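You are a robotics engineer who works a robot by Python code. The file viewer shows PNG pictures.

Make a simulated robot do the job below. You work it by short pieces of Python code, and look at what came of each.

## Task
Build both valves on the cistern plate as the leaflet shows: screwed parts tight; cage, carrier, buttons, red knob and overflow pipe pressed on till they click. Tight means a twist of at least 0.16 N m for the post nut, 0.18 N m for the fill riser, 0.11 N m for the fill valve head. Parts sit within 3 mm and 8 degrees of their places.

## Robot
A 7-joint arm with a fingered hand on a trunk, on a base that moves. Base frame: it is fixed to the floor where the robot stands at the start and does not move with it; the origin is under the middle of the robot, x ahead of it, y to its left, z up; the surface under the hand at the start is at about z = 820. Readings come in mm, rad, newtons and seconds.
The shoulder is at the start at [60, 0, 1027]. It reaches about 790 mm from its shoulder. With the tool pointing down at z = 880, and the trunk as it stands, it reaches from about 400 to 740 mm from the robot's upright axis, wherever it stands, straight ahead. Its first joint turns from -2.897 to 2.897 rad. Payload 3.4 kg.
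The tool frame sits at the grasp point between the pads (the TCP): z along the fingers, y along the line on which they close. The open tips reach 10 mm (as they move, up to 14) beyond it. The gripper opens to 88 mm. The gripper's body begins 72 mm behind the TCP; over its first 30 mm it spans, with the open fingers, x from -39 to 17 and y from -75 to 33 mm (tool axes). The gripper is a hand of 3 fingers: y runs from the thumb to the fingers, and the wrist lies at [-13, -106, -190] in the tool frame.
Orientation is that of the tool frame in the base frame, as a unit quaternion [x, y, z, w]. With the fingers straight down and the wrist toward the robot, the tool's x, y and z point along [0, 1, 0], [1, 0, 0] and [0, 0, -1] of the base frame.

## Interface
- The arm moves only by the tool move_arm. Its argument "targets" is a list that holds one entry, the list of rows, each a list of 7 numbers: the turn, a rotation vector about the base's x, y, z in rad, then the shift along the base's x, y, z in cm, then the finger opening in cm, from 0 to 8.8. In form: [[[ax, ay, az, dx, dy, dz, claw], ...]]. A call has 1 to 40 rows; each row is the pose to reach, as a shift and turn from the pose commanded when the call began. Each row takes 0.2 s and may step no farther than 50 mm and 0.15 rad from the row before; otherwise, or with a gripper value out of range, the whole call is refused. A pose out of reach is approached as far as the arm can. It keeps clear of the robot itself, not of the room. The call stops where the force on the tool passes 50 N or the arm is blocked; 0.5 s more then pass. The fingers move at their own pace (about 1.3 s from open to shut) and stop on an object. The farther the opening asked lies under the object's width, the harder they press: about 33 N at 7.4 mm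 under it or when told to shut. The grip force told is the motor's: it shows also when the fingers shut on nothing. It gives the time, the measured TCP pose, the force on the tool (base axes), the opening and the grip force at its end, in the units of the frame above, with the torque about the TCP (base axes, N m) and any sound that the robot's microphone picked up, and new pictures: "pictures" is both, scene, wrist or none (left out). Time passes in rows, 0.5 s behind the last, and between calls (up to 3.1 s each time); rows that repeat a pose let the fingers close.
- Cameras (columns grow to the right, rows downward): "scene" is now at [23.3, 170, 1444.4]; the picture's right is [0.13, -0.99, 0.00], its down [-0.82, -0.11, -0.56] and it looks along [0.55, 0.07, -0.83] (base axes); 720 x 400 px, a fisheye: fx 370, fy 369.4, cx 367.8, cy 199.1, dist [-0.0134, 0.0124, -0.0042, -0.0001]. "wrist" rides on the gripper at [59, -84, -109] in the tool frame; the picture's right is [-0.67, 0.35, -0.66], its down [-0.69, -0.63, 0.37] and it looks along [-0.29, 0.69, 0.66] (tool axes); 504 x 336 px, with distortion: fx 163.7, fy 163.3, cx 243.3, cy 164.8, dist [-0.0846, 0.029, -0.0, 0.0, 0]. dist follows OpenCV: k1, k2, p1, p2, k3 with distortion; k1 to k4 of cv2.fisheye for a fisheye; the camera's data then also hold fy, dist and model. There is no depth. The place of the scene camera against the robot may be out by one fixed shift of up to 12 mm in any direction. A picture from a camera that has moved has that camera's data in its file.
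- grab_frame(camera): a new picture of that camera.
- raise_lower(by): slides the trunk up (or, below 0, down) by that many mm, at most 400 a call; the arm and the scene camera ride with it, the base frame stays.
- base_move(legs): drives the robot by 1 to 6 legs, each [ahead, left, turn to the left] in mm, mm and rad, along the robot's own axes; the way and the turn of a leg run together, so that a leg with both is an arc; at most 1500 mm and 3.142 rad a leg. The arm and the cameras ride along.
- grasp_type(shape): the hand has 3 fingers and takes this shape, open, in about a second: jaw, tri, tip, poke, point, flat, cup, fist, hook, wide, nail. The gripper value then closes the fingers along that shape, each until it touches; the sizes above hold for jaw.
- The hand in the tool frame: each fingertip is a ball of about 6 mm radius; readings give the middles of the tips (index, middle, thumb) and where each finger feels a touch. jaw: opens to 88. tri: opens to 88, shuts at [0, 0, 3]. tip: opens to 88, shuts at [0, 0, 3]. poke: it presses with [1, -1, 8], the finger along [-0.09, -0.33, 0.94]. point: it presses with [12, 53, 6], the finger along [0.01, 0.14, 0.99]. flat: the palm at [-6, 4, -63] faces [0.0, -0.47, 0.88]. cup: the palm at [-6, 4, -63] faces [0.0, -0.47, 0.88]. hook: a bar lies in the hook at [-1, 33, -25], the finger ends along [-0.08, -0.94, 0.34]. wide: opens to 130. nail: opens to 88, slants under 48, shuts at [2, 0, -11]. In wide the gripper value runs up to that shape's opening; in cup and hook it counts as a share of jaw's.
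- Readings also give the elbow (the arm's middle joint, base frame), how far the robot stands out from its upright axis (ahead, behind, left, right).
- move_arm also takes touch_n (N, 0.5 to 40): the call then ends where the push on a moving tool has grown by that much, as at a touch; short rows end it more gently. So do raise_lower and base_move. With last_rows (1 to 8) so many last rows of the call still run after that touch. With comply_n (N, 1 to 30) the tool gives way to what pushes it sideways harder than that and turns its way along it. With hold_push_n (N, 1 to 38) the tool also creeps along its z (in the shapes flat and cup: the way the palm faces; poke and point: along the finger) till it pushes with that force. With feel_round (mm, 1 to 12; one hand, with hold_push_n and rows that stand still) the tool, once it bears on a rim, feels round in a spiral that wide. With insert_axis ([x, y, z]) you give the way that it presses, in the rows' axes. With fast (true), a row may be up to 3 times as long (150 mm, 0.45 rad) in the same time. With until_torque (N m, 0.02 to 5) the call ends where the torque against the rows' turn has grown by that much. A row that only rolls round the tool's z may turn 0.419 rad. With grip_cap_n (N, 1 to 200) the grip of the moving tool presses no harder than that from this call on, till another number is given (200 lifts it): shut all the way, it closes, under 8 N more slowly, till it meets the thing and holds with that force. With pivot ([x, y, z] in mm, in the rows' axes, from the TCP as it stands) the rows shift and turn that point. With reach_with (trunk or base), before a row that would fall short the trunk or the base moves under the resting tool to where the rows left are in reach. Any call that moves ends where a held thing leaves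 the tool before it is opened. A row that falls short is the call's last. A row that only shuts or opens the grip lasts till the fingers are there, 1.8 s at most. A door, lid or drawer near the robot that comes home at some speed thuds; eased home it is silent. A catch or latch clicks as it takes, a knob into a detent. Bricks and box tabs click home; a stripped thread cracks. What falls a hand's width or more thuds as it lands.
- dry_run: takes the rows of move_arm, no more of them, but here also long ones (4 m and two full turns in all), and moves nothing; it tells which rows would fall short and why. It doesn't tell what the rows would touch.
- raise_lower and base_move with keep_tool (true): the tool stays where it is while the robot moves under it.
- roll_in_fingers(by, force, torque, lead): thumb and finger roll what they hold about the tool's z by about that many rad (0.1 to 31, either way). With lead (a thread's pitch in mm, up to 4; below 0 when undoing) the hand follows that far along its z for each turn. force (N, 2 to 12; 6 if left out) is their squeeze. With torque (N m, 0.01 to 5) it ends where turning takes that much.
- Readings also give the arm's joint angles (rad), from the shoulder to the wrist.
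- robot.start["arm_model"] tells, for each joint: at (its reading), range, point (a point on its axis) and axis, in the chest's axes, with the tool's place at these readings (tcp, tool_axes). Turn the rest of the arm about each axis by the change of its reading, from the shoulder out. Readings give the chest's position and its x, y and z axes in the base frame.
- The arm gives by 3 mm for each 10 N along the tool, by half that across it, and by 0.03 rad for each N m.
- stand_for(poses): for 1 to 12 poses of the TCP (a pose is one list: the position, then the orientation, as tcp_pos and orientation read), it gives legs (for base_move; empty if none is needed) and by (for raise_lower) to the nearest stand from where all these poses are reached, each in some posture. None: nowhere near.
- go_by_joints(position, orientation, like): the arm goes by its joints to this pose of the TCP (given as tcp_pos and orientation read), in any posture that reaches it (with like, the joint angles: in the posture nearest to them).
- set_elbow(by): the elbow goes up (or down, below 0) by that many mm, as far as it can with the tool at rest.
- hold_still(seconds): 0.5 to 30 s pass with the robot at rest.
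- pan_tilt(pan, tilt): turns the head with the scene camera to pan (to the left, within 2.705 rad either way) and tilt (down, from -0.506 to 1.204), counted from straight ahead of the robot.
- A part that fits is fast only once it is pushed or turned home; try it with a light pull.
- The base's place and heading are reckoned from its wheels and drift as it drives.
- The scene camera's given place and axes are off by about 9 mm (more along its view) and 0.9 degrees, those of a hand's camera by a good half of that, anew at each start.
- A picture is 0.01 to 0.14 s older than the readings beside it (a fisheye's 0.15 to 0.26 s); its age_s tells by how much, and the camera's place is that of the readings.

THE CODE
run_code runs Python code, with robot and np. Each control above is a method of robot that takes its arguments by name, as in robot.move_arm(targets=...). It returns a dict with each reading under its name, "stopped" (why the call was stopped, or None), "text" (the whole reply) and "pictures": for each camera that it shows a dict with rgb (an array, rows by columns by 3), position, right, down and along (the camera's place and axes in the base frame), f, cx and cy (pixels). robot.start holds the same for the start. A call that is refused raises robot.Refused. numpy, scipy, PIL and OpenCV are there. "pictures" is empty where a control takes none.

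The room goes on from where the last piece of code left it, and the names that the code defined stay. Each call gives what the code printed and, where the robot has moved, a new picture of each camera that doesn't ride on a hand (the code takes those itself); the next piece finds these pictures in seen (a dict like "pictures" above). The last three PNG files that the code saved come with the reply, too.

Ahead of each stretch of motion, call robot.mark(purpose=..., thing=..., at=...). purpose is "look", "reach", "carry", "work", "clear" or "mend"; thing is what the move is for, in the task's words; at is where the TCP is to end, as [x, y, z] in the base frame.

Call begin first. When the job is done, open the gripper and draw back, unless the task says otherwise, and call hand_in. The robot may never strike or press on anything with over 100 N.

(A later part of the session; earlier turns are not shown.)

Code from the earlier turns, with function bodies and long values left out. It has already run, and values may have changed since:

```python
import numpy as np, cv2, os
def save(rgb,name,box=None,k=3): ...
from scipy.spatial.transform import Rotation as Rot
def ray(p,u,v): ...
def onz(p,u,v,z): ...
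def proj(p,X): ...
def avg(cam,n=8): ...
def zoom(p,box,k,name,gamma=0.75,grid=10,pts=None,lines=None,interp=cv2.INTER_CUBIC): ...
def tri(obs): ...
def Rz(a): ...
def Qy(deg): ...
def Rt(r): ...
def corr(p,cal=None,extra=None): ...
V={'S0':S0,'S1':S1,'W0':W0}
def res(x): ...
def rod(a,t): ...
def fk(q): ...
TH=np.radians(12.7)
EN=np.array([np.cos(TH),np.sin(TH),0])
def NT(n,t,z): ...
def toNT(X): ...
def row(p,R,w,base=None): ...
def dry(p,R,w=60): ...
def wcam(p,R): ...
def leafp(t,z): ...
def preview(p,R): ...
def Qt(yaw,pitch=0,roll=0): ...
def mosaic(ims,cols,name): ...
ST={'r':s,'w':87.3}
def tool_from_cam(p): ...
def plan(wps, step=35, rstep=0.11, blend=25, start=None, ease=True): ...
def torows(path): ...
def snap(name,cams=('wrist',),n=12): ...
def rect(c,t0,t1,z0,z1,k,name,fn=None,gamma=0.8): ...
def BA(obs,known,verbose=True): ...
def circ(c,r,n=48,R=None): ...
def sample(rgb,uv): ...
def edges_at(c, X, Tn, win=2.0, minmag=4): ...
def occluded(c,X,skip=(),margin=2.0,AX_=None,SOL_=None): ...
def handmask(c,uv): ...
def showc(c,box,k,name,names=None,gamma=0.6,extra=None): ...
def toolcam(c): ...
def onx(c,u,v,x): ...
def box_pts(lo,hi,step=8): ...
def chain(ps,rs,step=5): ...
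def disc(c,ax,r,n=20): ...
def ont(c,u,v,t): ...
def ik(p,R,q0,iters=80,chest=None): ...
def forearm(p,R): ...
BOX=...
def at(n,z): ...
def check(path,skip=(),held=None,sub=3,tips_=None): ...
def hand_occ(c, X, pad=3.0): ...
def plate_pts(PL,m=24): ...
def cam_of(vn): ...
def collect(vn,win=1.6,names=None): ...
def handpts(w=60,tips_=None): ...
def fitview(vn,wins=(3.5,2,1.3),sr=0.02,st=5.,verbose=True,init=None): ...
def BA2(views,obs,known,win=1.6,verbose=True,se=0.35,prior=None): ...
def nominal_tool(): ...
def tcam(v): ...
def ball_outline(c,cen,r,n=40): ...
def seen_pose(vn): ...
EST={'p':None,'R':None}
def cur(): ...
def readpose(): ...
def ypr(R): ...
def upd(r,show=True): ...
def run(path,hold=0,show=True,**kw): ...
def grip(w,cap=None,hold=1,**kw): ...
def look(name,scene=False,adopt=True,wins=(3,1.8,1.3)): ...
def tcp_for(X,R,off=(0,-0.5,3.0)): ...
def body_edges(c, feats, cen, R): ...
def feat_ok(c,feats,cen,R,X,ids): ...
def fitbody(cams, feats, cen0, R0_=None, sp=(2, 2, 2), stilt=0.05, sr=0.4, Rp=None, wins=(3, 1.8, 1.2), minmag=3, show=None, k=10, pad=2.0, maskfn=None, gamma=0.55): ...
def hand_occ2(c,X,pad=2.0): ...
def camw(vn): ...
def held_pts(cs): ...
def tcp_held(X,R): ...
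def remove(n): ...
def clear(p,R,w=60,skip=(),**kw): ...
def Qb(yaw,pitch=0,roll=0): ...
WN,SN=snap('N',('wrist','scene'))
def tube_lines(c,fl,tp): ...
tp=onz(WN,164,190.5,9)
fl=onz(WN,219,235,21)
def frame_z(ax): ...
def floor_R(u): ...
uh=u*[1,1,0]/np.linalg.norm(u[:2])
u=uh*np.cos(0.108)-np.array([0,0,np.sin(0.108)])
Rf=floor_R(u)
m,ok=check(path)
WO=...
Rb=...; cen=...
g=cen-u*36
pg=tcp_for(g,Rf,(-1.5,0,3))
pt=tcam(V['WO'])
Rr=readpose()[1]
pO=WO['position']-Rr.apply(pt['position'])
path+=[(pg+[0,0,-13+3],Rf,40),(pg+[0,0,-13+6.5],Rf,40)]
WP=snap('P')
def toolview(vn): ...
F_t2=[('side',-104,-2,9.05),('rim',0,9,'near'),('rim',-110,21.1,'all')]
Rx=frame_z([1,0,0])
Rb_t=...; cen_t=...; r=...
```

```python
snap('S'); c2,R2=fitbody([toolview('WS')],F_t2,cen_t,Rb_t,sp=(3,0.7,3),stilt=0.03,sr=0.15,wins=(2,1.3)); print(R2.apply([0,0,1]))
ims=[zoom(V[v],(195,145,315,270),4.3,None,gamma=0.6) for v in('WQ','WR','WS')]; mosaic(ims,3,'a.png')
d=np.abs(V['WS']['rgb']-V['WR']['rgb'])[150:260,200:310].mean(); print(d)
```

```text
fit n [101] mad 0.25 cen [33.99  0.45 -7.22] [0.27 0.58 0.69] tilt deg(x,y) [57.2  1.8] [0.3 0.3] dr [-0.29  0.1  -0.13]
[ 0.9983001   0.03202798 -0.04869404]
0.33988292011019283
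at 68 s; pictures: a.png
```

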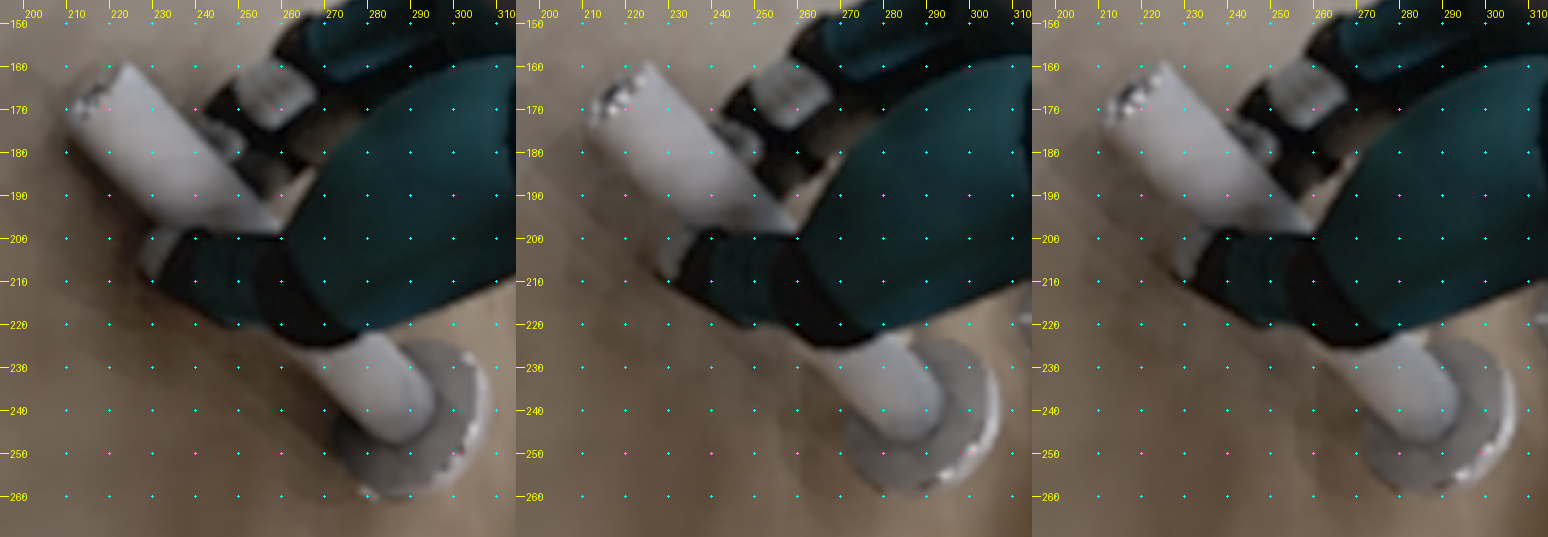

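```python
robot.mark(purpose='mend',thing='white tube',at=[224,252,640])
p,R=cur(); r=run(plan([(np.array([224,252,140.]),R,6)],step=28))
if not r['stopped']:
    r=upd(robot.raise_lower(by=400))
    if not r['stopped']: r=upd(robot.raise_lower(by=100))
EST['p'],EST['R']=readpose()
snap('T'); cen_t,Rb_t=fitbody([toolview('WT')],F_t2,cen_t,Rb_t,sp=(3,0.7,3),stilt=0.03,sr=0.15,wins=(3,2,1.3),show='a.png'); print(Rb_t.apply([0,0,1]))
```

```text
t 69.4 stop: stopped in row 6: the held thing left the tool; the commanded pose is now the measured one | tcp [223.7 252.3 133.7] ypr [111.09  -0.1   -6.38] F [-0.7, -0.1, -0.4] T [0.01, 0.0, -0.01] w 9.6 g 6.6
   > joints allow a turn about the tool's z of: [6.283, -2.443]
   > stopped in row 6: the held thing left the tool; the commanded pose is now the measured one
   q [-0.33, 1.382, 0.738, 1.665, -0.483, 0.141, -1.234] chest z 525.7 tips [[4.4, 8.8, 4.1], [-9.2, 9.1, 3.0], [0.1, -8.7, 2.1]]
  fit n [43] mad 0.42 cen [33.42 -0.08 -7.24] [0.39 0.76 0.87] tilt deg(x,y) [57.2  0. ] [0.3 0.3] dr [-0.06 -0.01  2.1 ]
[ 0.9976683   0.00033658 -0.06824839]
at 70 s; pictures: scene, a.png
```

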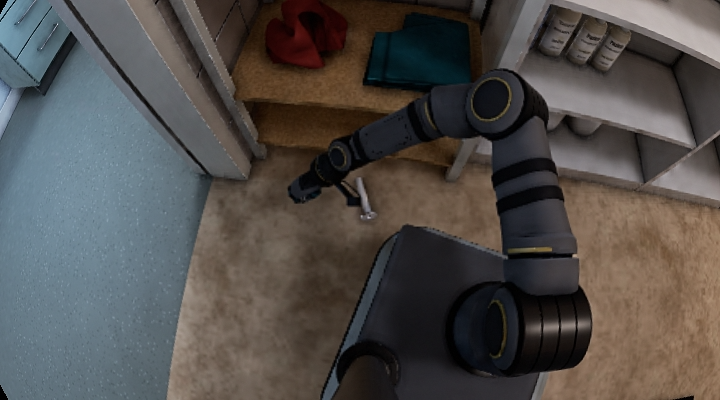

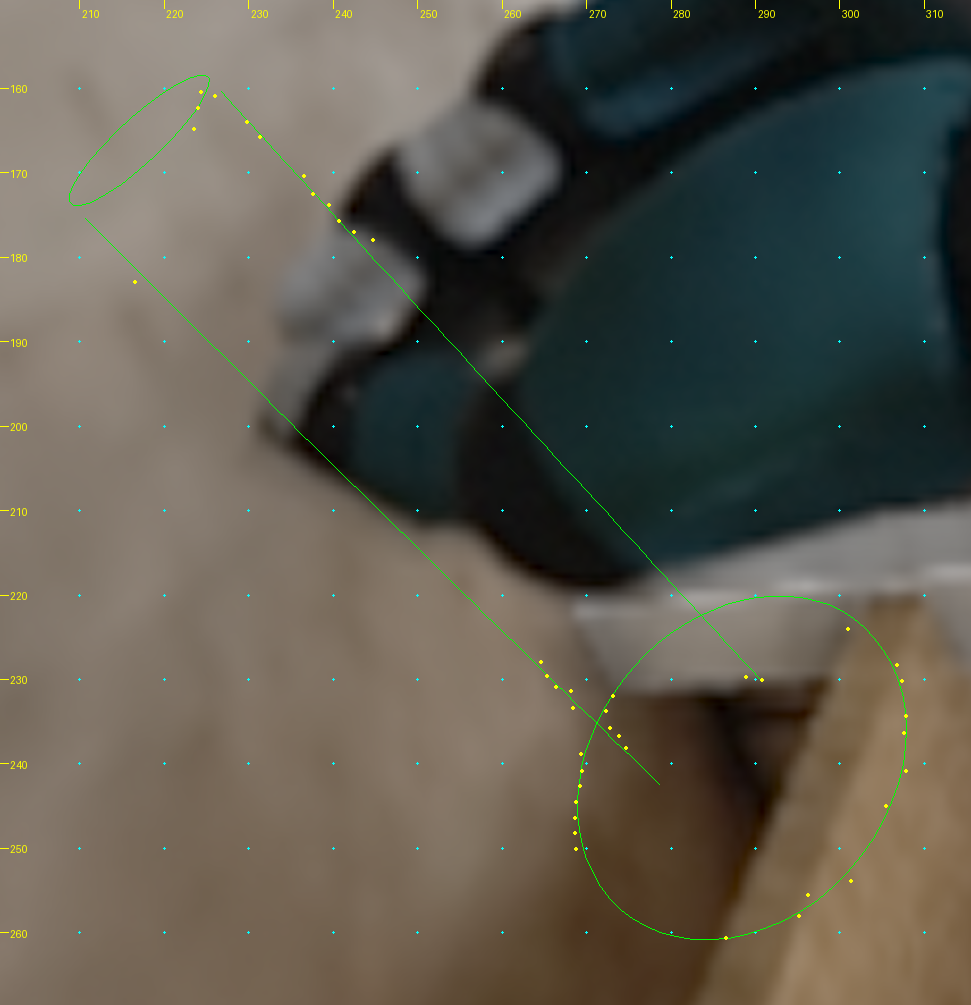

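```python
WU,SU=snap('U',('wrist','scene'))
zoom(SU,(270,110,480,270),7,'a.png',gamma=0.7); zoom(WU,(0,0,504,336),3,'b.png',gamma=0.7,grid=50)
```

```text
at 70 s; pictures: a.png, b.png
```

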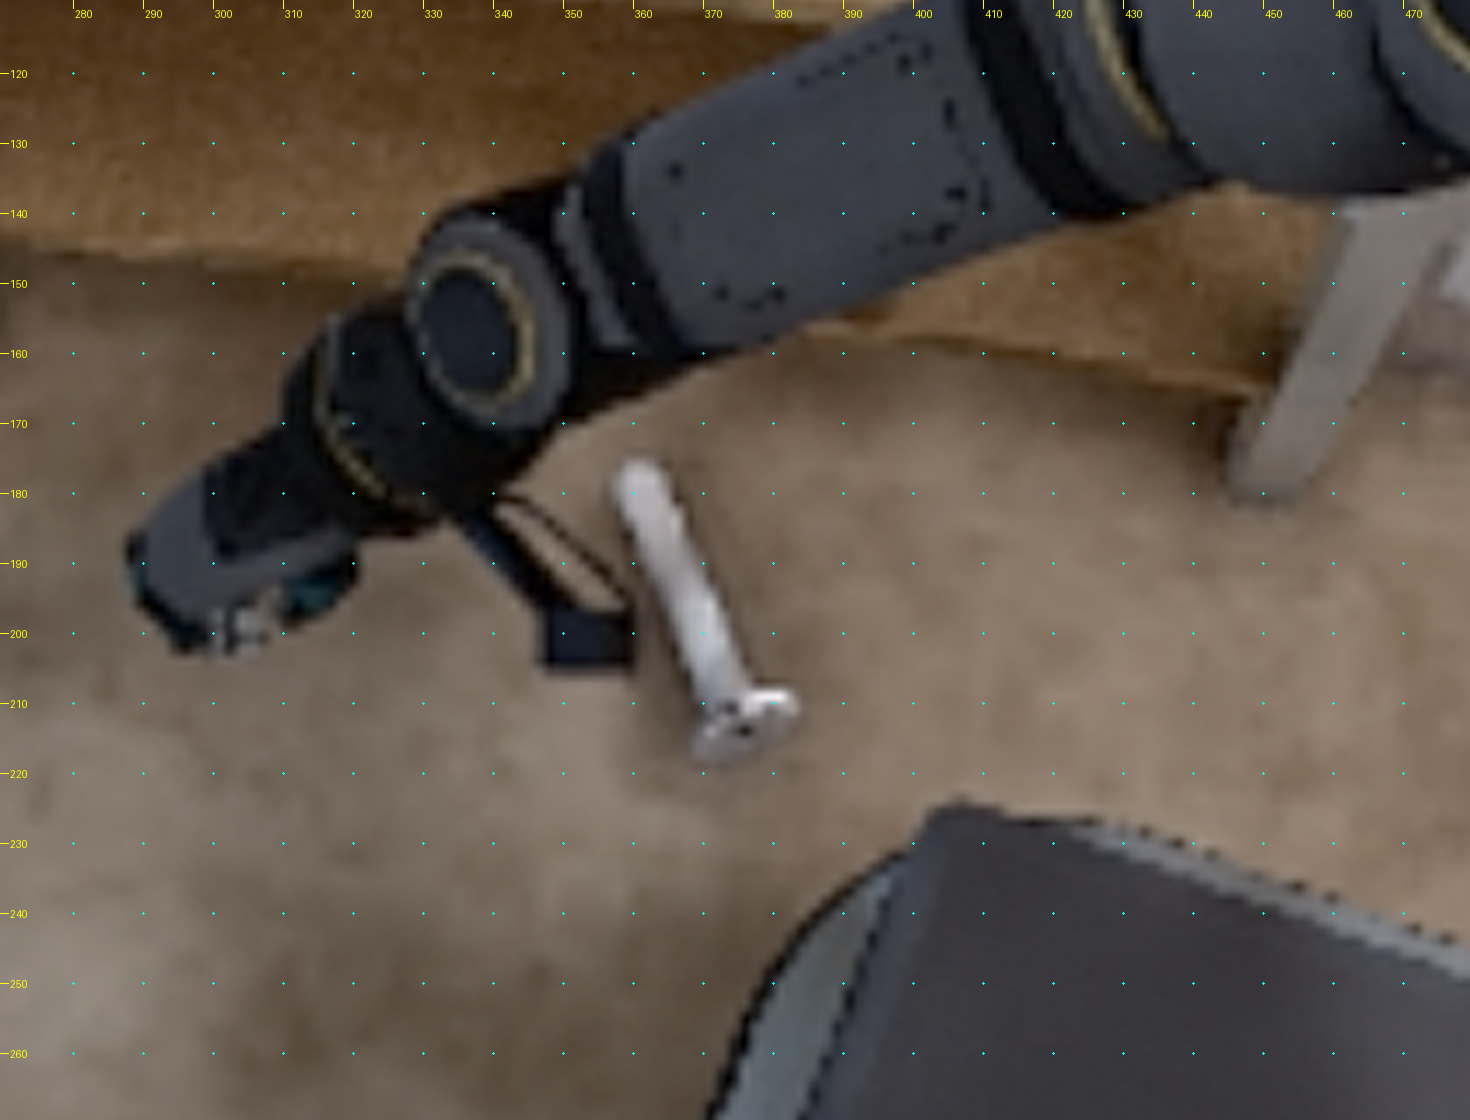

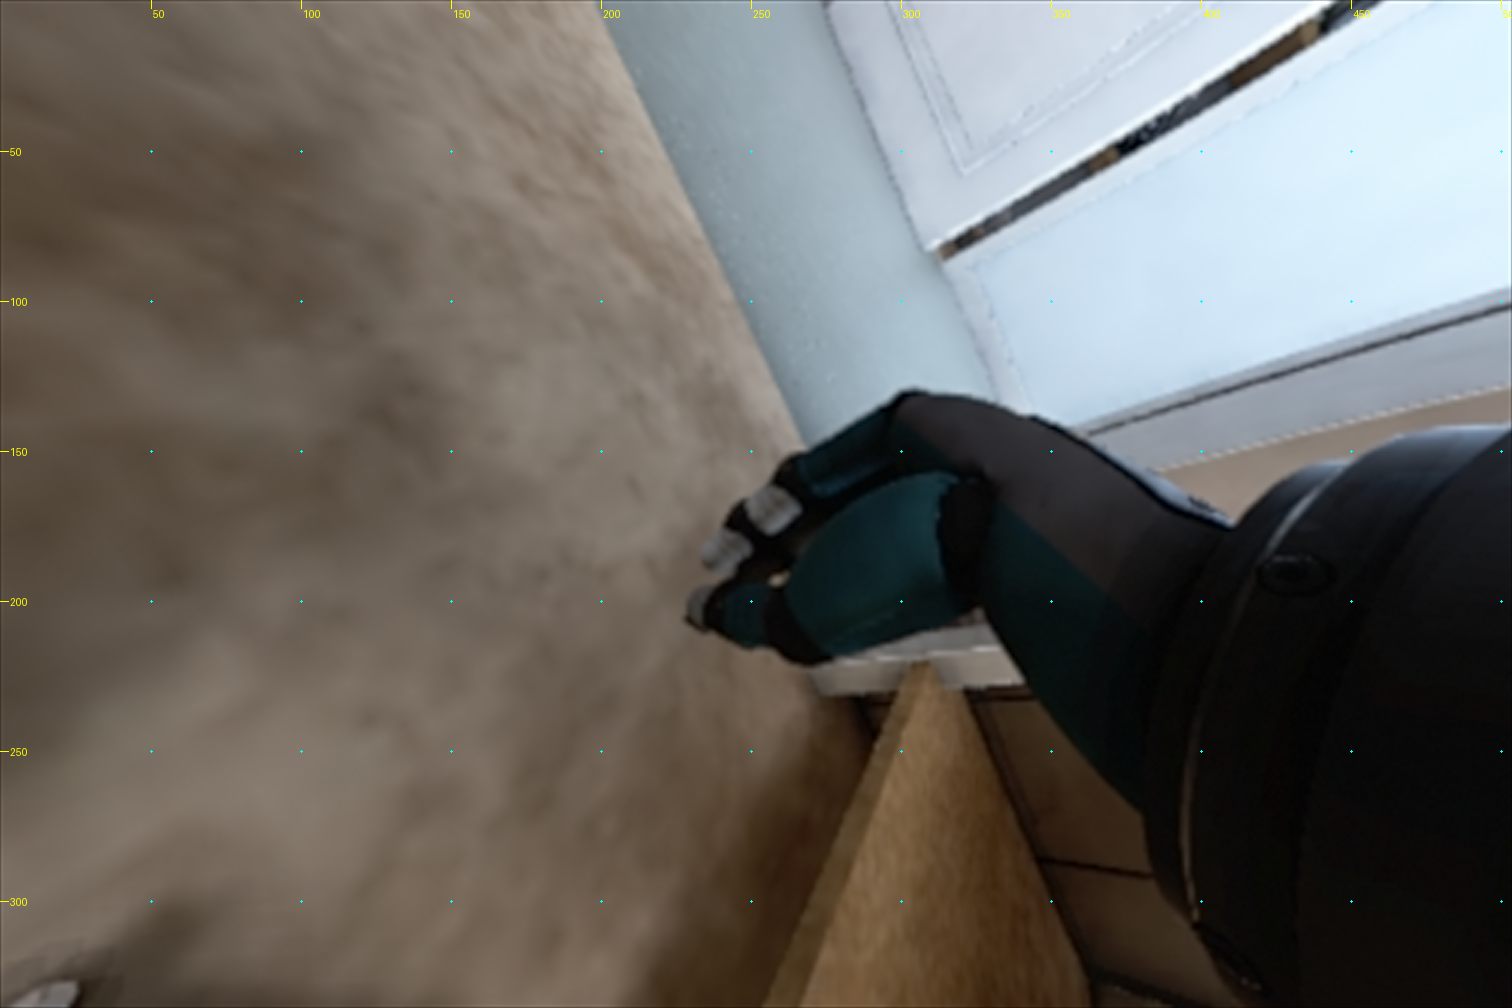

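```python
print(onz(SU,376,213,21),onz(SU,360.7,178,9))
upd(robot.hold_still(seconds=1.5))
SU2=snap('U2',('scene',))
zoom(SU2,(330,150,430,250),10,'a.png',gamma=0.7)
def onn(c,u,v,n):
    d=ray(c,u,v); o=c['position']; return o+d*(n-o@EN)/(d@EN)
print('legs',[toNT(onz(SU2,u,v,0)).round(0) for u,v in[(446,181),(454,181),(258,158),(266,158),(248,179)]])
print('shelf edges',[toNT(onn(SU2,u,v,430)).round(0) for u,v in[(300,146),(420,162),(300,107),(440,121)]])
```

```text
[281.23438184 101.97396394  21.        ] [362.82034667 176.00423292   9.        ]
t 72.0 stop: None | tcp [223.8 252.3 133.5] ypr [111.09  -0.07  -6.49] F [-0.3, 0.4, 0.3] T [-0.03, 0.0, -0.03] w 5.9 g 0.1
   > mean force: [0.17, 0.07, 0.0]
   q [-0.33, 1.382, 0.737, 1.665, -0.483, 0.14, -1.236] chest z 525.7 tips [[5.6, 8.3, 3.0], [-8.7, 8.6, 3.5], [-0.3, -10.5, 2.7]]
legs [array([ 423., -140.,    0.]), array([ 426., -162.,    0.]), array([417., 394.,   0.]), array([420., 370.,   0.]), array([350., 406.,   0.])]
shelf edges [array([430., 257.,  80.]), array([430., -56.,  77.]), array([430., 227., 264.]), array([430., -72., 277.])]
at 72 s; pictures: scene, a.png
```

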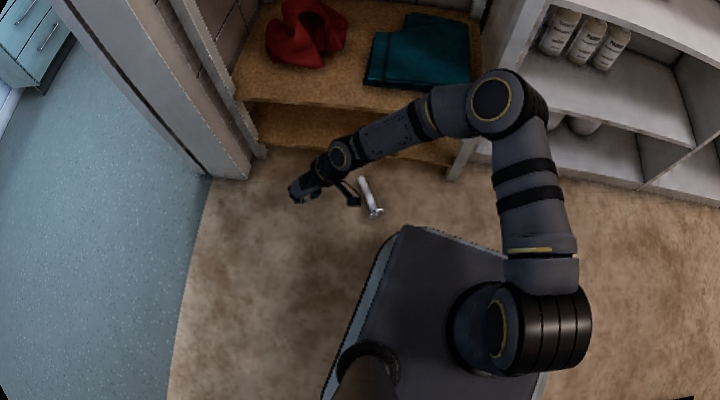

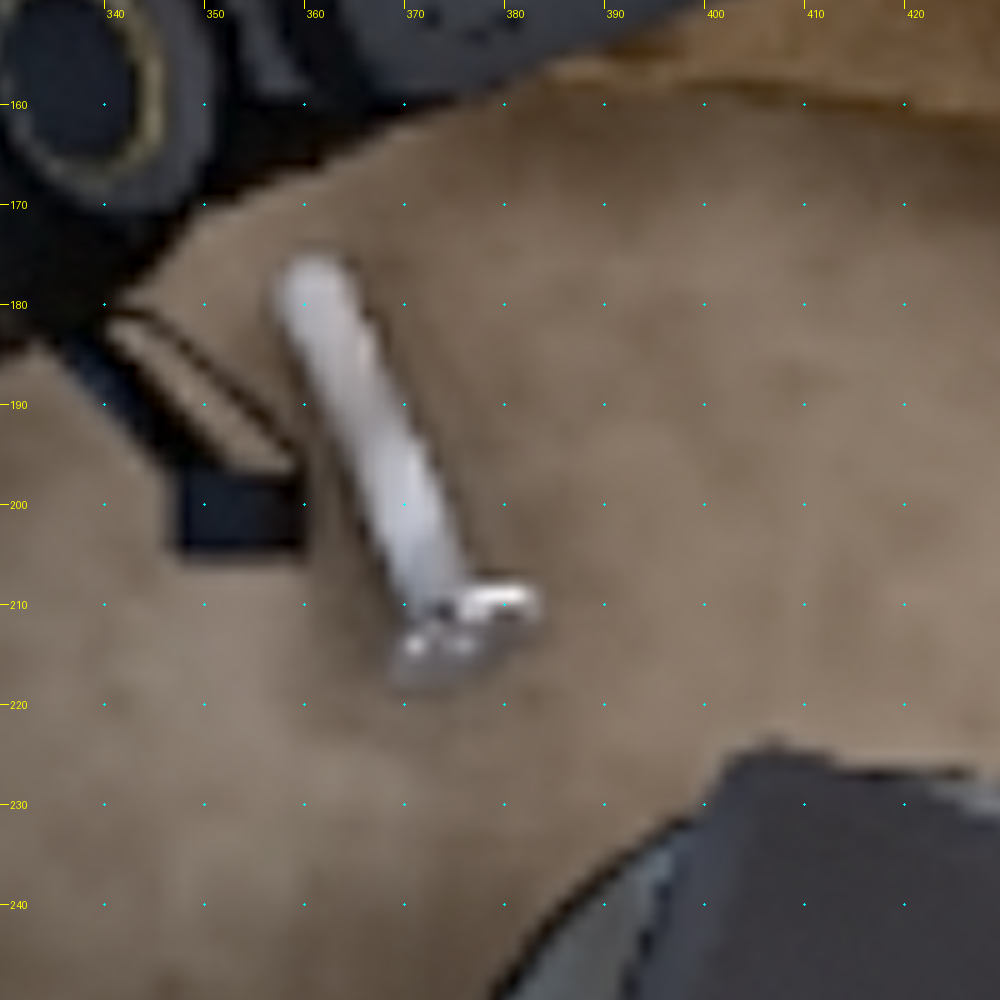

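```python
BOX['under']=([422,-165,0],[800,402,800])
TUBE_FL=np.array([279,106,21.]); TUBE_TOP=np.array([361,180,9.]); u=(TUBE_TOP-TUBE_FL); u/=np.linalg.norm(u); g=TUBE_TOP-u*28
def dry2(wps):
    t=robot.dry_run(targets=[torows(wps)])['text'].split('\n')[0]; return t[:260]
mid=[(np.array([270,230,130.]),Qb(45,0,0),36)]
for ro in (-6,-20,-30):
    R=Qb(-48,0,ro); print(ro,clear(g,R,36),dry2(mid+[(g+[-10,10,70],R,36),(g,R,36)]))
R=Qb(-48,0,-6)
for P_,yaw,ro in [((330,200),-48,85),((330,230),-48,85),((300,230),-30,85),((300,200),-70,85),((280,200),0,85),((270,140),45,85),((250,200),20,85),((330,200),-48,70)]:
    R2=Qb(yaw,0,ro); p2=np.array([*P_,88.]); print(P_,yaw,ro,clear(p2,R2,20,top=2),dry2(mid+[(g+[-10,10,70],R,36),(g,R,36),(p2+[0,0,10],R2,6),(p2,R2,6)]))
```

```text
-6 ([('floor', 3.5), ('under', 14.1), ('frame', 172.0)], 561) every row is in reach
-20 ([('under', -6.8), ('floor', 2.4), ('frame', 149.2)], 601) would fall short: row 3 (row 3: the arm would meet the robot's body; short by 67.0 mm and 0.0 rad; no clear posture reaches the last pose from here; it does with the base 71.0 mm ahead and 71.0 to the left; it does with the tool turned by [0.506, -0.035, -0.12
-30 ([('under', -18.7), ('floor', 1.8), ('frame', 134.0)], 632) would fall short: row 2, 3 (row 2: the arm would meet the robot's body; short by 14.0 mm and 0.244 rad; no clear posture reaches the last pose from here; it does with the base 0.0 mm ahead and 200.0 to the left; with reach_with the robot looks for a place from
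(330, 200) -48 85 ([('under', 40.2), ('floor', 43.6)], 537) would fall short: row 5 (row 5: the arm would meet the robot's body; short by 9.0 mm and 0.0 rad; no clear posture reaches the last pose from here; it does with the base -212.0 mm ahead and 212.0 to the left; it does with the tool turned by [-0.175, 0.192, 0.0
(330, 230) -48 85 ([('under', 33.6), ('floor', 43.6)], 555) would fall short: row 4, 5 (row 4: the arm would meet the robot's body; short by 4.0 mm and 0.07 rad; no clear posture reaches the last pose from here; it does with the base 71.0 mm ahead and 71.0 to the left; it does with the tool turned by [-0.175, 0.192, 0.
(300, 230) -30 85 ([('floor', 43.6), ('under', 59.4)], 518) every row is in reach
(300, 200) -70 85 ([('floor', 43.6), ('under', 74.9)], 587) would fall short: row 4, 5 (row 4: joint 7 at its end (1 is at the shoulder); short by 56.0 mm and 3.037 rad; no clear posture reaches the last pose from here; it does with the tool turned by [-0.052, 0.175, 0.192] rad about the base axes; with reach_with the 
(280, 200) 0 85 ([('floor', 43.6), ('under', 72.8)], 480) would fall short: row 4, 5 (row 4: the arm would meet the robot's body; short by 62.0 mm and 1.274 rad; no clear posture reaches the last pose from here; it does with the base -141.0 mm ahead and 141.0 to the left; with reach_with the robot looks for a place f
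(270, 140) 45 85 ([('floor', 43.6), ('under', 52.0)], 519) would fall short: row 4, 5 (row 4: the arm would meet the robot's body; short by 75.0 mm and 1.693 rad; another posture of the arm reaches the last pose; with reach_with the robot looks for a place from which the rows are in reach)
(250, 200) 20 85 ([('floor', 43.6), ('under', 90.4)], 484) would fall short: row 4, 5 (row 4: the arm would meet the robot's body; short by 77.0 mm and 1.396 rad; no clear posture reaches the last pose from here; it does with the base -71.0 mm ahead and 71.0 to the left; it does with the tool turned by [-0.017, 0.052,
(330, 200) -48 70 ([('under', 39.1), ('floor', 72.9)], 502) every row is in reach
at 72 s; pictures: scene
```

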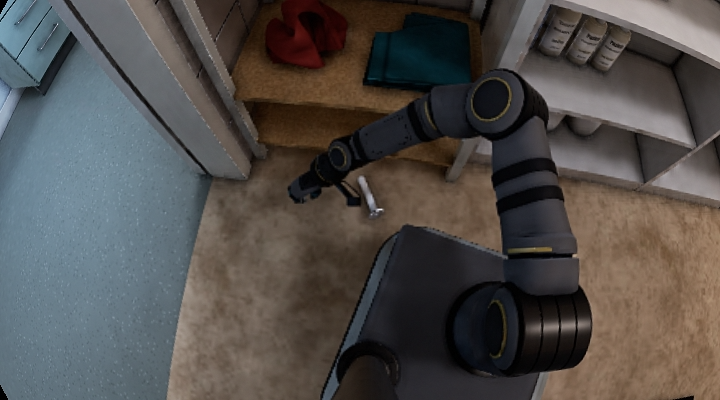

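```python
cs=[corr(V[v]) for v in('WN','WO','WP')]
u0=np.array([-0.8305,-0.5465,-0.1078])
for sub in ([0,1,2],[2],[0,2],[1,2]):
    cen,Rb=fitbody([cs[i] for i in sub],F_t2,[192.6,240.8,9],frame_z(u0),sp=(6,6,6),stilt=0.01,sr=0.05,wins=(3,2,1.3))
for v in ('WN','WO','WP','WQ','WR','WT'):
    c=corr(V[v]); st_=V[v]['state']; R=Rt(st_); print(v,'cam-based',(c['position']-R.apply(tcam(V[v])['position'])).round(1),'read',st_['tcp_pos'])
```

```text
fit n [138, 100, 89] mad 0.39 cen [192.76 243.1    6.04] [0.1  0.26 0.39] tilt deg(x,y) [-47.7 -30.8] [0.1 0.3] dr [ 0.2  -0.02 -0.02]
  fit n [87] mad 0.26 cen [192.24 240.05   9.46] [0.13 0.7  0.7 ] tilt deg(x,y) [-47.5 -31.5] [0.1 0.4] dr [ 0.01 -0.01 -0.04]
  fit n [138, 88] mad 0.16 cen [192.49 243.39   6.15] [0.12 0.23 0.31] tilt deg(x,y) [-47.8 -30.7] [0.1 0.3] dr [ 0.14 -0.01 -0.01]
  fit n [103, 88] mad 0.23 cen [192.51 237.57  12.13] [0.1  0.33 0.43] tilt deg(x,y) [-47.1 -32.2] [0.1 0.3] dr [-0.17 -0.01 -0.3 ]
WN cam-based [223.2 248.7 142.9] read [225.1, 249.0, 141.4]
WO cam-based [220.5 260.9  56.1] read [222.5, 259.6, 57.8]
WP cam-based [219.4 257.5  12. ] read [222.0, 257.3, 14.6]
WQ cam-based [219.5 257.5  12.1] read [222.2, 257.3, 14.7]
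WR cam-based [220.7 258.   28.8] read [222.5, 256.7, 27.6]
WT cam-based [221.2 254.1 132. ] read [223.7, 252.3, 133.7]
at 72 s; pictures: none, as the robot has not moved
```

```python
EST['p'],EST['R']=readpose(); EST['p']+=[-1.5,0.8,-0.5]; ST['w']=6
Rf=floor_R(u); print(ypr(Rf)+[12.7,0,0])
pre=tcp_for(g,Rf,(-1.5,0,2.8))+[-6,3,50]
path=plan([(np.array([275,232,135.]),Qb(42,0,-3),24),(np.array([315,190,105.]),Qb(-25,0,-6),34),(pre,Rf,34)],blend=40,step=38,rstep=0.14)
m,ok=check(path)
if ok and m>8:
    robot.mark(purpose='mend',thing='white tube',at=list(g))
    run(path); WV=snap('V')
    zoom(WV,(150,130,330,290),7,'a.png',gamma=0.7,lines=tube_lines(WV,TUBE_FL,TUBE_TOP))
```

```text
[-47.94   0.    -6.2 ]
rows 23 D 393 534 [('under', (17.5, 22)), ('floor', (56.1, 22)), ('frame', (148.7, 18)), ('wallL', (159.4, 19)), ('table', (187.1, 0))] | every row is in reach
t 77.2 stop: None | tcp [337.1 165.2  64.3] ypr [-60.46  -0.03  -6.28] F [-0.7, -1.1, -0.8] T [0.04, 0.0, 0.02] w 33.5 g 0.1
   > joints allow a turn about the tool's z of: [0.349, -3.491]
   q [-0.794, 1.642, 0.515, 0.99, 1.864, -1.264, -0.616] chest z 525.6 tips [[4.4, 23.4, 3.3], [-8.6, 21.6, 4.0], [-0.3, -22.7, 2.7]]
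   read-est [ 1.4 -0.4 -0.3] [-0.0013  0.0006  0.0031]
at 77 s; pictures: scene, a.png
```

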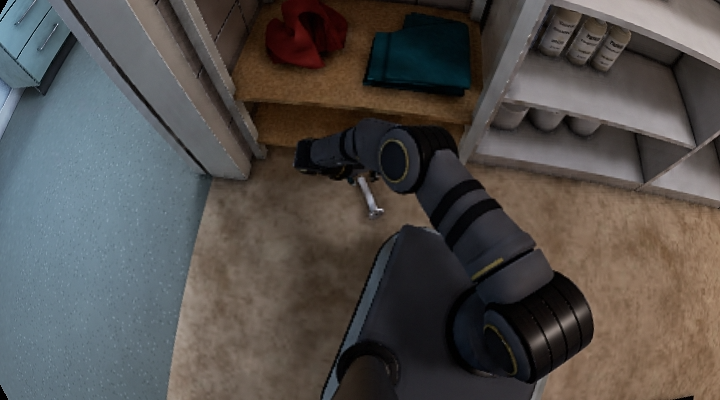

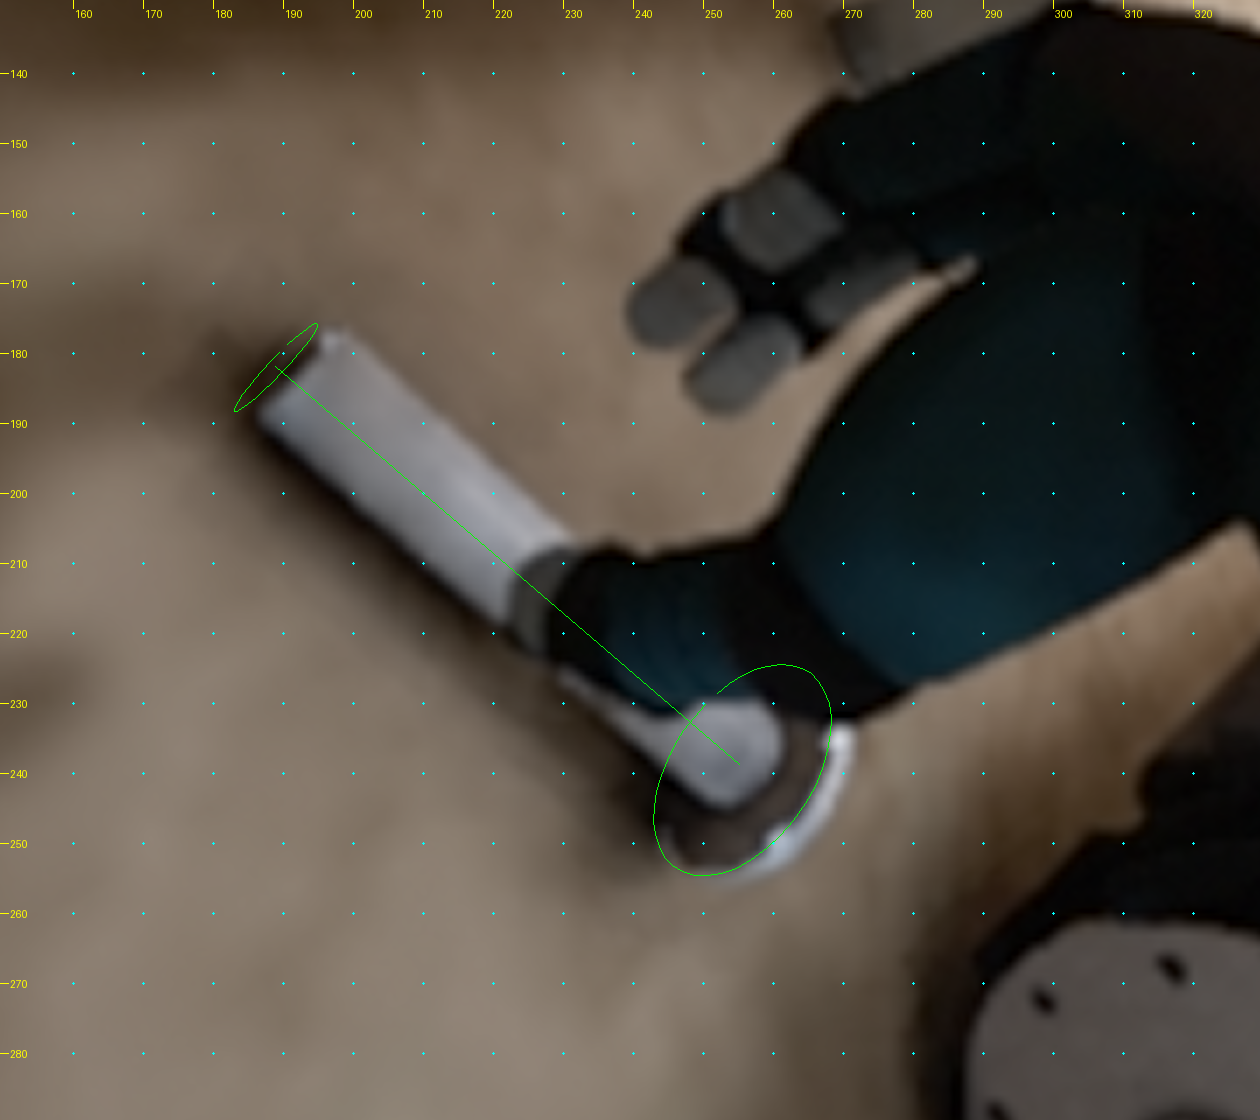

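```python
F_t3=[('side',-104,-2,9.05),('rim',0,9,'near'),('rim',-114,21.1,'near')]
cen,Rb=fitbody([WV],F_t3,TUBE_TOP-u*2,frame_z(u),sp=(4,4,0.5),stilt=0.02,sr=0.1,wins=(3,2,1.3))
u=Rb.apply([0,0,1]); uh=u*[1,1,0]/np.linalg.norm(u[:2]); u=uh*np.cos(0.108)-np.array([0,0,np.sin(0.108)]); Rf=floor_R(u)
pc=WV['position']-readpose()[1].apply(tcam(V['WV'])['position']); print('cam',pc,'est',EST['p'],'read',readpose()[0])
zb=np.mean([pc[2],EST['p'][2],readpose()[0][2]-0.5]); EST['p']=np.array([pc[0],pc[1],zb])
g=cen-u*27; g[2]=9+27*0.108; pg=tcp_for(g,Rf,(-1.5,0,2.8)); print(g,pg)
path=plan([(pg+[0,0,22],Rf,32),(pg,Rf,30)],step=18,blend=8); m,ok=check(path)
if ok:
    run(path); snap('W')
    cen_t,Rb_t=fitbody([toolview('WW')],F_t3,[25.5,0,2.8],frame_z([1,0,0]),sp=(4,4,4),stilt=0.01,sr=0.05,wins=(3,2,1.3),show='a.png'); print(Rb_t.apply([0,0,1]))
    c=corr(V['WW']); print('cam',c['position']-readpose()[1].apply(tcam(V['WW'])['position']))
```

```text
fit n [93] mad 0.07 cen [360.93 176.74   9.37] [0.12 0.37 0.51] tilt deg(x,y) [42.8 37.6] [0.1 0.3] dr [ 0.12  0.02 -0.03]
cam [336.60543195 164.38521952  62.93433122] est [335.66618493 165.55241079  64.6458149 ] read [337.1 165.2  64.3]
[340.75585132 159.03414172  11.916     ] [342.1037575  160.21662201  14.53800101]
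rows 5 D 536 562 [('floor', (6.0, 4)), ('under', (10.8, 2)), ('frame', (168.5, 0)), ('wallL', (178.1, 0)), ('shelf', (237.8, 2))] | every row is in reach
t 78.8 stop: None | tcp [342.2 161.3  13.6] ypr [-61.54  -0.2   -6.32] F [0.5, -0.3, 0.7] T [-0.03, 0.01, -0.03] w 30.2 g 0.1
   > joints allow a turn about the tool's z of: [0.0, -3.142]
   q [-0.864, 1.878, 0.522, 0.653, 1.869, -1.258, -0.721] chest z 525.6 tips [[4.8, 20.8, 3.1], [-9.4, 20.6, 3.6], [-0.7, -22.7, 3.0]]
   read-est [ 0.1  1.1 -0.9] [-0.0041 -0.0006 -0.0017]
  fit n [93] mad 0.12 cen [24.69  1.7   4.1 ] [0.57 1.04 1.36] tilt deg(x,y) [57.3 -0.4] [0.4 0.6] dr [ 0.33  0.01 -0.  ]
[ 0.99988016 -0.00630218 -0.0141403 ]
cam [341.07713745 160.23138191  13.83295089]
at 79 s; pictures: scene, a.png
```

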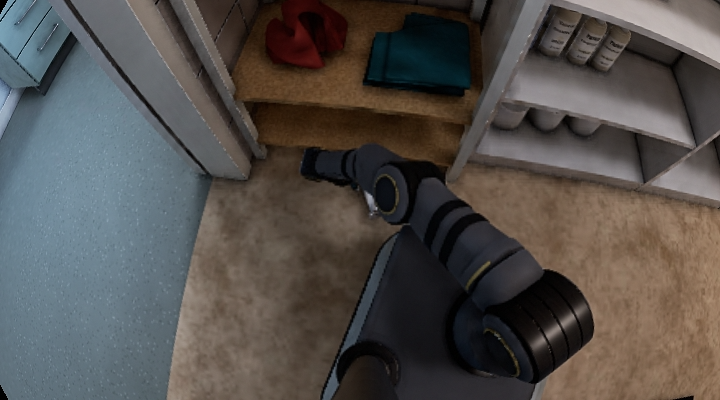

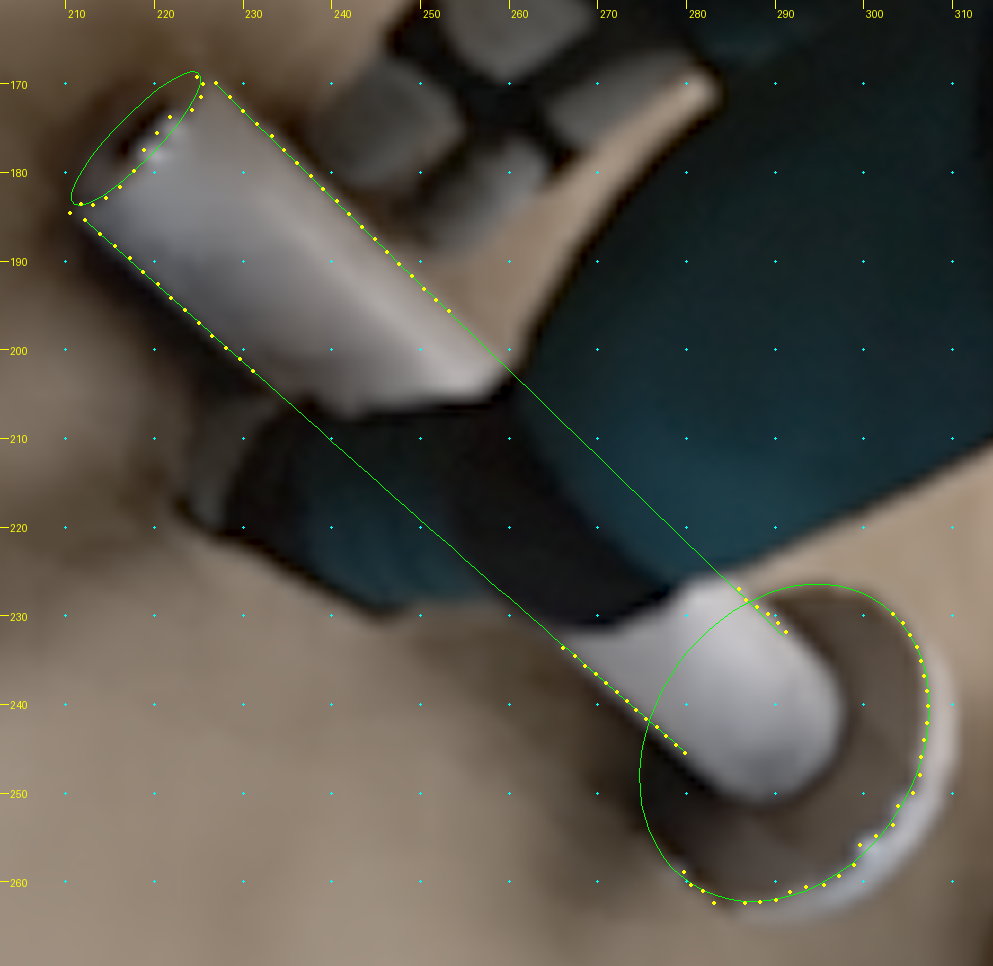

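```python
p,R=cur(); yaw0=ypr(R)[0]+np.degrees(TH); print(yaw0)
def standup(p0,end=(300,228),yaw1=-30,lean1=86,clr=8,n=15):
    out=[]
    for i in range(1,n+1):
        s_=i/n; e=s_*s_*(3-2*s_)*0.5+0.5*s_; a=-6.2+(lean1+6.2)*e
        h=88*np.sin(np.radians(a))+21*np.cos(np.radians(a))+clr*min(1,i/2)
        R=Qb(yaw0+(yaw1-yaw0)*e,0,a); G=np.r_[p0[:2]+(np.array(end)-p0[:2])*e,h]
        out.append((tcp_for(G,R,(-1.5,0,2.5)),R,4))
    return out
G0=p+R.apply([-1.5,0,2.5]); su=standup(G0)
m,ok=check(su); print(dry2(su+[(su[-1][0]+[0,0,-12],su[-1][1],4)]))
if ok:
    r=run([(p+[0,0,0.7],R,4)],hold=1,grip_cap_n=3)
    snap('X'); F_t2=[('side',-104,-2,9.2),('rim',0,9,'near'),('rim',-110.5,21.1,'near')]
    cen_t,Rb_t=fitbody([toolview('WX')],F_t2,[25.5,0,2.8],frame_z([1,0,0]),sp=(4,0.3,4),stilt=0.02,sr=0.05,wins=(3,2,1.3),show='a.png'); print(Rb_t.apply([0,0,1]))
```

```text
-48.739999999999995
rows 15 D 449 557 [('floor', (9.0, 0)), ('under', (13.7, 0)), ('frame', (173.8, 0)), ('wallL', (183.1, 0)), ('shelf', (240.1, 0))] | every row is in reach
would fall short: row 16 (row 16: the arm would meet the robot's body; short by 12.0 mm and 0.017 rad; no clear posture reaches the last pose from here; it does with the base -212.0 mm ahead and 212.0 to the left; it does with the tool turned by [-0.175, 0.087
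t 80.0 stop: None | tcp [343.2 160.9  15.4] ypr [-61.54  -0.2   -6.32] F [-0.1, -0.4, 0.8] T [0.03, 0.03, -0.01] w 13.8 g 2.6
   > touch: [[5.1, 7.5, 2.5], [-9.4, 7.2, 4.6], [0.0, -10.9, 3.9]]
   > joints allow a turn about the tool's z of: [0.0, -3.142]
   q [-0.862, 1.874, 0.522, 0.658, 1.869, -1.258, -0.717] chest z 525.6 tips [[5.4, 11.8, 4.1], [-9.8, 12.3, 2.5], [0.2, -15.9, 2.5]]
   read-est [1.1 0.7 0.2] [-0.0041 -0.0006 -0.0017]
  fit n [96] mad 0.13 cen [25.36  0.02  2.06] [0.22 0.28 0.38] tilt deg(x,y) [57.3  1.2] [0.1 0.2] dr [ 0.02 -0.   -0.02]
[ 0.99972217  0.02158831 -0.00946148]
at 80 s; pictures: scene, a.png
```

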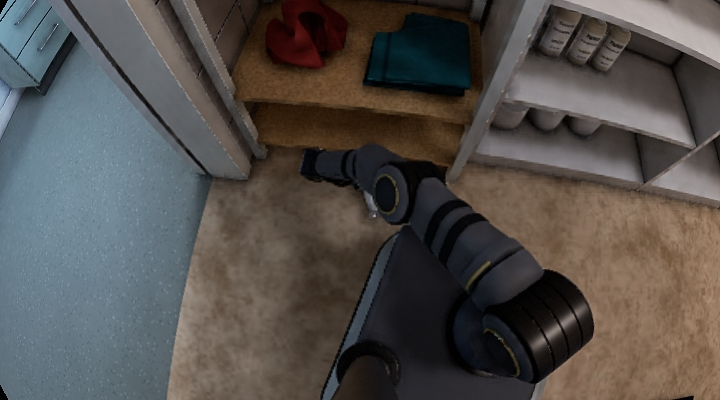

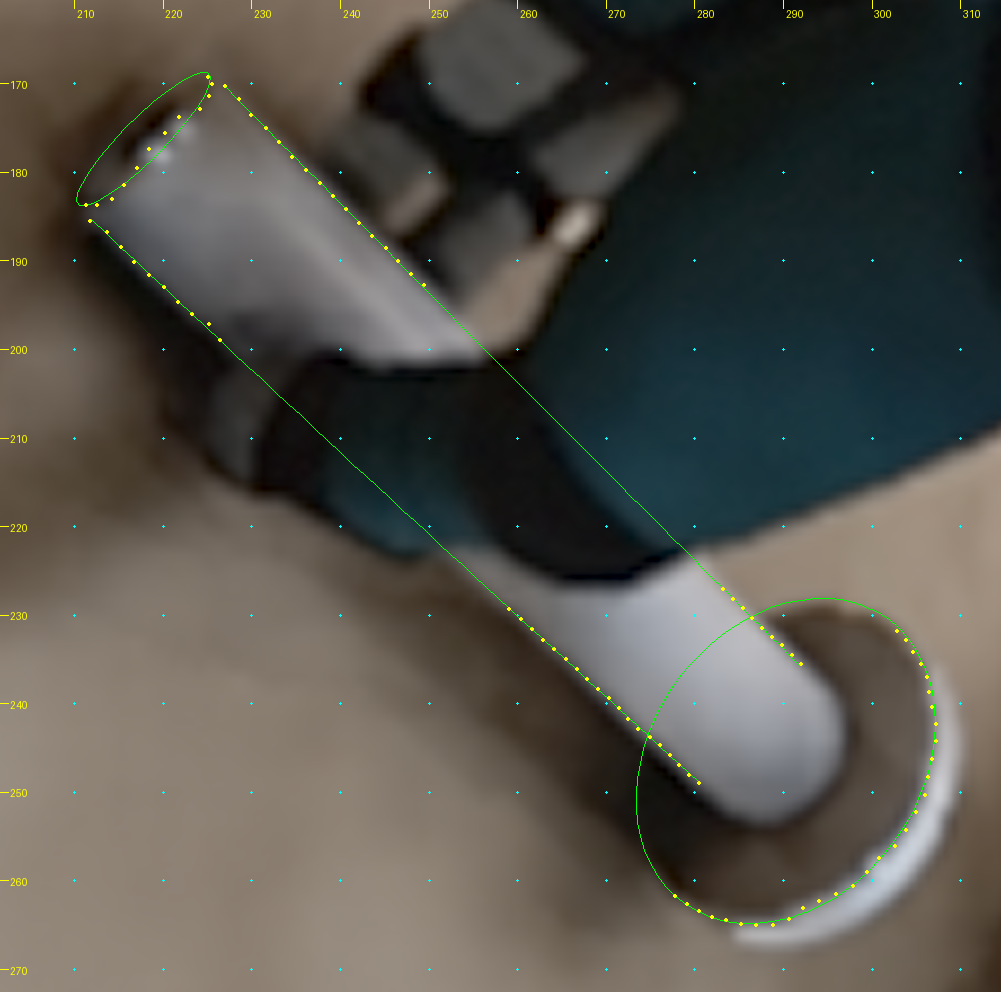

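```python
p,R=cur(); G0=p+R.apply([-1.5,0,2.5]); best=None
for lean in (86,82,78):
  for end,y1 in [((300,245),-30),((320,240),-30),((310,255),-25),((290,250),-35),((330,225),-35),((320,260),-20),((300,235),-38),((280,250),-40)]:
    su=standup(G0,end,y1,lean); t=dry2(su+[(su[-1][0]+[0,0,-14],su[-1][1],4)]); print(lean,end,y1,t[:110])
    if t.startswith('every') and best is None: best=(end,y1,lean)
print(best)
```

```text
86 (300, 245) -30 would fall short: row 16 (row 16: the arm would meet the robot's body; short by 7.0 mm and 0.0 rad; no clear p
86 (320, 240) -30 would fall short: row 16 (row 16: the arm would meet the robot's body; short by 14.0 mm and 0.035 rad; no clea
86 (310, 255) -25 would fall short: row 16 (row 16: the arm would meet the robot's body; short by 7.0 mm and 0.0 rad; no clear p
86 (290, 250) -35 would fall short: row 16 (row 16: the arm would meet the robot's body; short by 14.0 mm and 0.035 rad; no clea
86 (330, 225) -35 would fall short: row 16 (row 16: the arm would meet the robot's body; short by 14.0 mm and 0.035 rad; no clea
86 (320, 260) -20 would fall short: row 16 (row 16: the arm would meet the robot's body; short by 13.0 mm and 0.035 rad; no clea
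86 (300, 235) -38 would fall short: row 16 (row 16: the arm would meet the robot's body; short by 14.0 mm and 0.035 rad; no clea
86 (280, 250) -40 would fall short: row 15, 16 (row 15: the arm would meet the robot's body; short by 4.0 mm and 0.052 rad; no c
82 (300, 245) -30 every row is in reach
82 (320, 240) -30 every row is in reach
82 (310, 255) -25 every row is in reach
82 (290, 250) -35 every row is in reach
82 (330, 225) -35 every row is in reach
82 (320, 260) -20 every row is in reach
82 (300, 235) -38 every row is in reach
82 (280, 250) -40 would fall short: row 16 (row 16: the arm would meet the robot's body; short by 12.0 mm and 0.0 rad; no clear 
78 (300, 245) -30 every row is in reach
78 (320, 240) -30 every row is in reach
78 (310, 255) -25 every row is in reach
78 (290, 250) -35 every row is in reach
78 (330, 225) -35 every row is in reach
78 (320, 260) -20 every row is in reach
78 (300, 235) -38 every row is in reach
78 (280, 250) -40 every row is in reach
((300, 245), -30, 82)
at 80 s; pictures: scene
```

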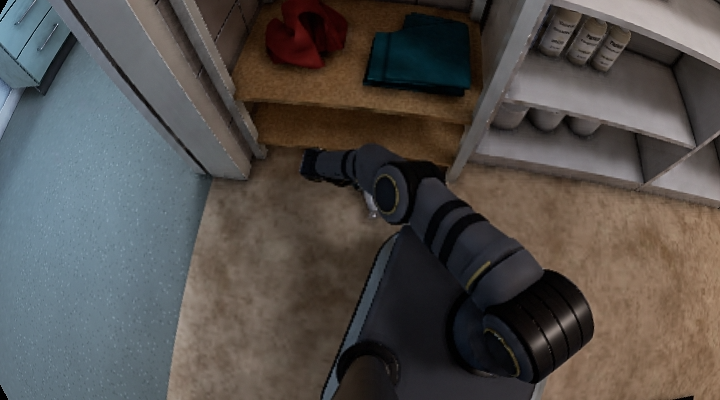

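```python
su=standup(G0,(300,245),-30,82); m,ok=check(su)
if ok:
    robot.mark(purpose='mend',thing='white tube',at=list(su[-1][0]))
    r=run(su); snap('Y',('wrist','scene'))
    cen_t,Rb_t=fitbody([toolview('WY')],F_t2,cen_t,Rb_t,sp=(4,0.3,4),stilt=0.05,sr=0.05,wins=(5,3,2,1.3),show='a.png'); print(Rb_t.apply([0,0,1]))
    zoom(V['WY'],(150,120,350,300),6,'b.png',gamma=0.6)
```

```text
rows 15 D 456 557 [('floor', (9.4, 0)), ('under', (13.6, 0)), ('frame', (173.5, 0)), ('wallL', (182.8, 0)), ('shelf', (242.6, 0))] | every row is in reach
t 83.6 stop: None | tcp [300.6 244.   99.6] ypr [-42.66  -0.1   82.08] F [-0.1, -0.5, -0.7] T [0.0, -0.01, -0.03] w 12.2 g 2.6
   > touch: [[5.0, 7.6, 3.3], [-9.3, 7.2, 4.9], [-0.2, -10.5, 4.8]]
   > joints allow a turn about the tool's z of: [1.396, 0.0]
   q [-1.271, 1.857, 0.11, 1.218, 0.85, -1.496, 1.368] chest z 525.6 tips [[4.1, 12.6, 2.5], [-10.9, 10.9, 2.1], [0.4, -14.8, 3.3]]
   read-est [ 1.7  1.  -0.3] [ 0.0003 -0.0022  0.0007]
  fit n [58] mad 0.51 cen [26.97  0.16 -1.21] [0.25 0.35 0.5 ] tilt deg(x,y) [57.2  0.3] [0.2 0.3] dr [-0.41 -0.01  0.02]
[ 0.99808224  0.00556408 -0.06165123]
at 84 s; pictures: scene, a.png, b.png
```

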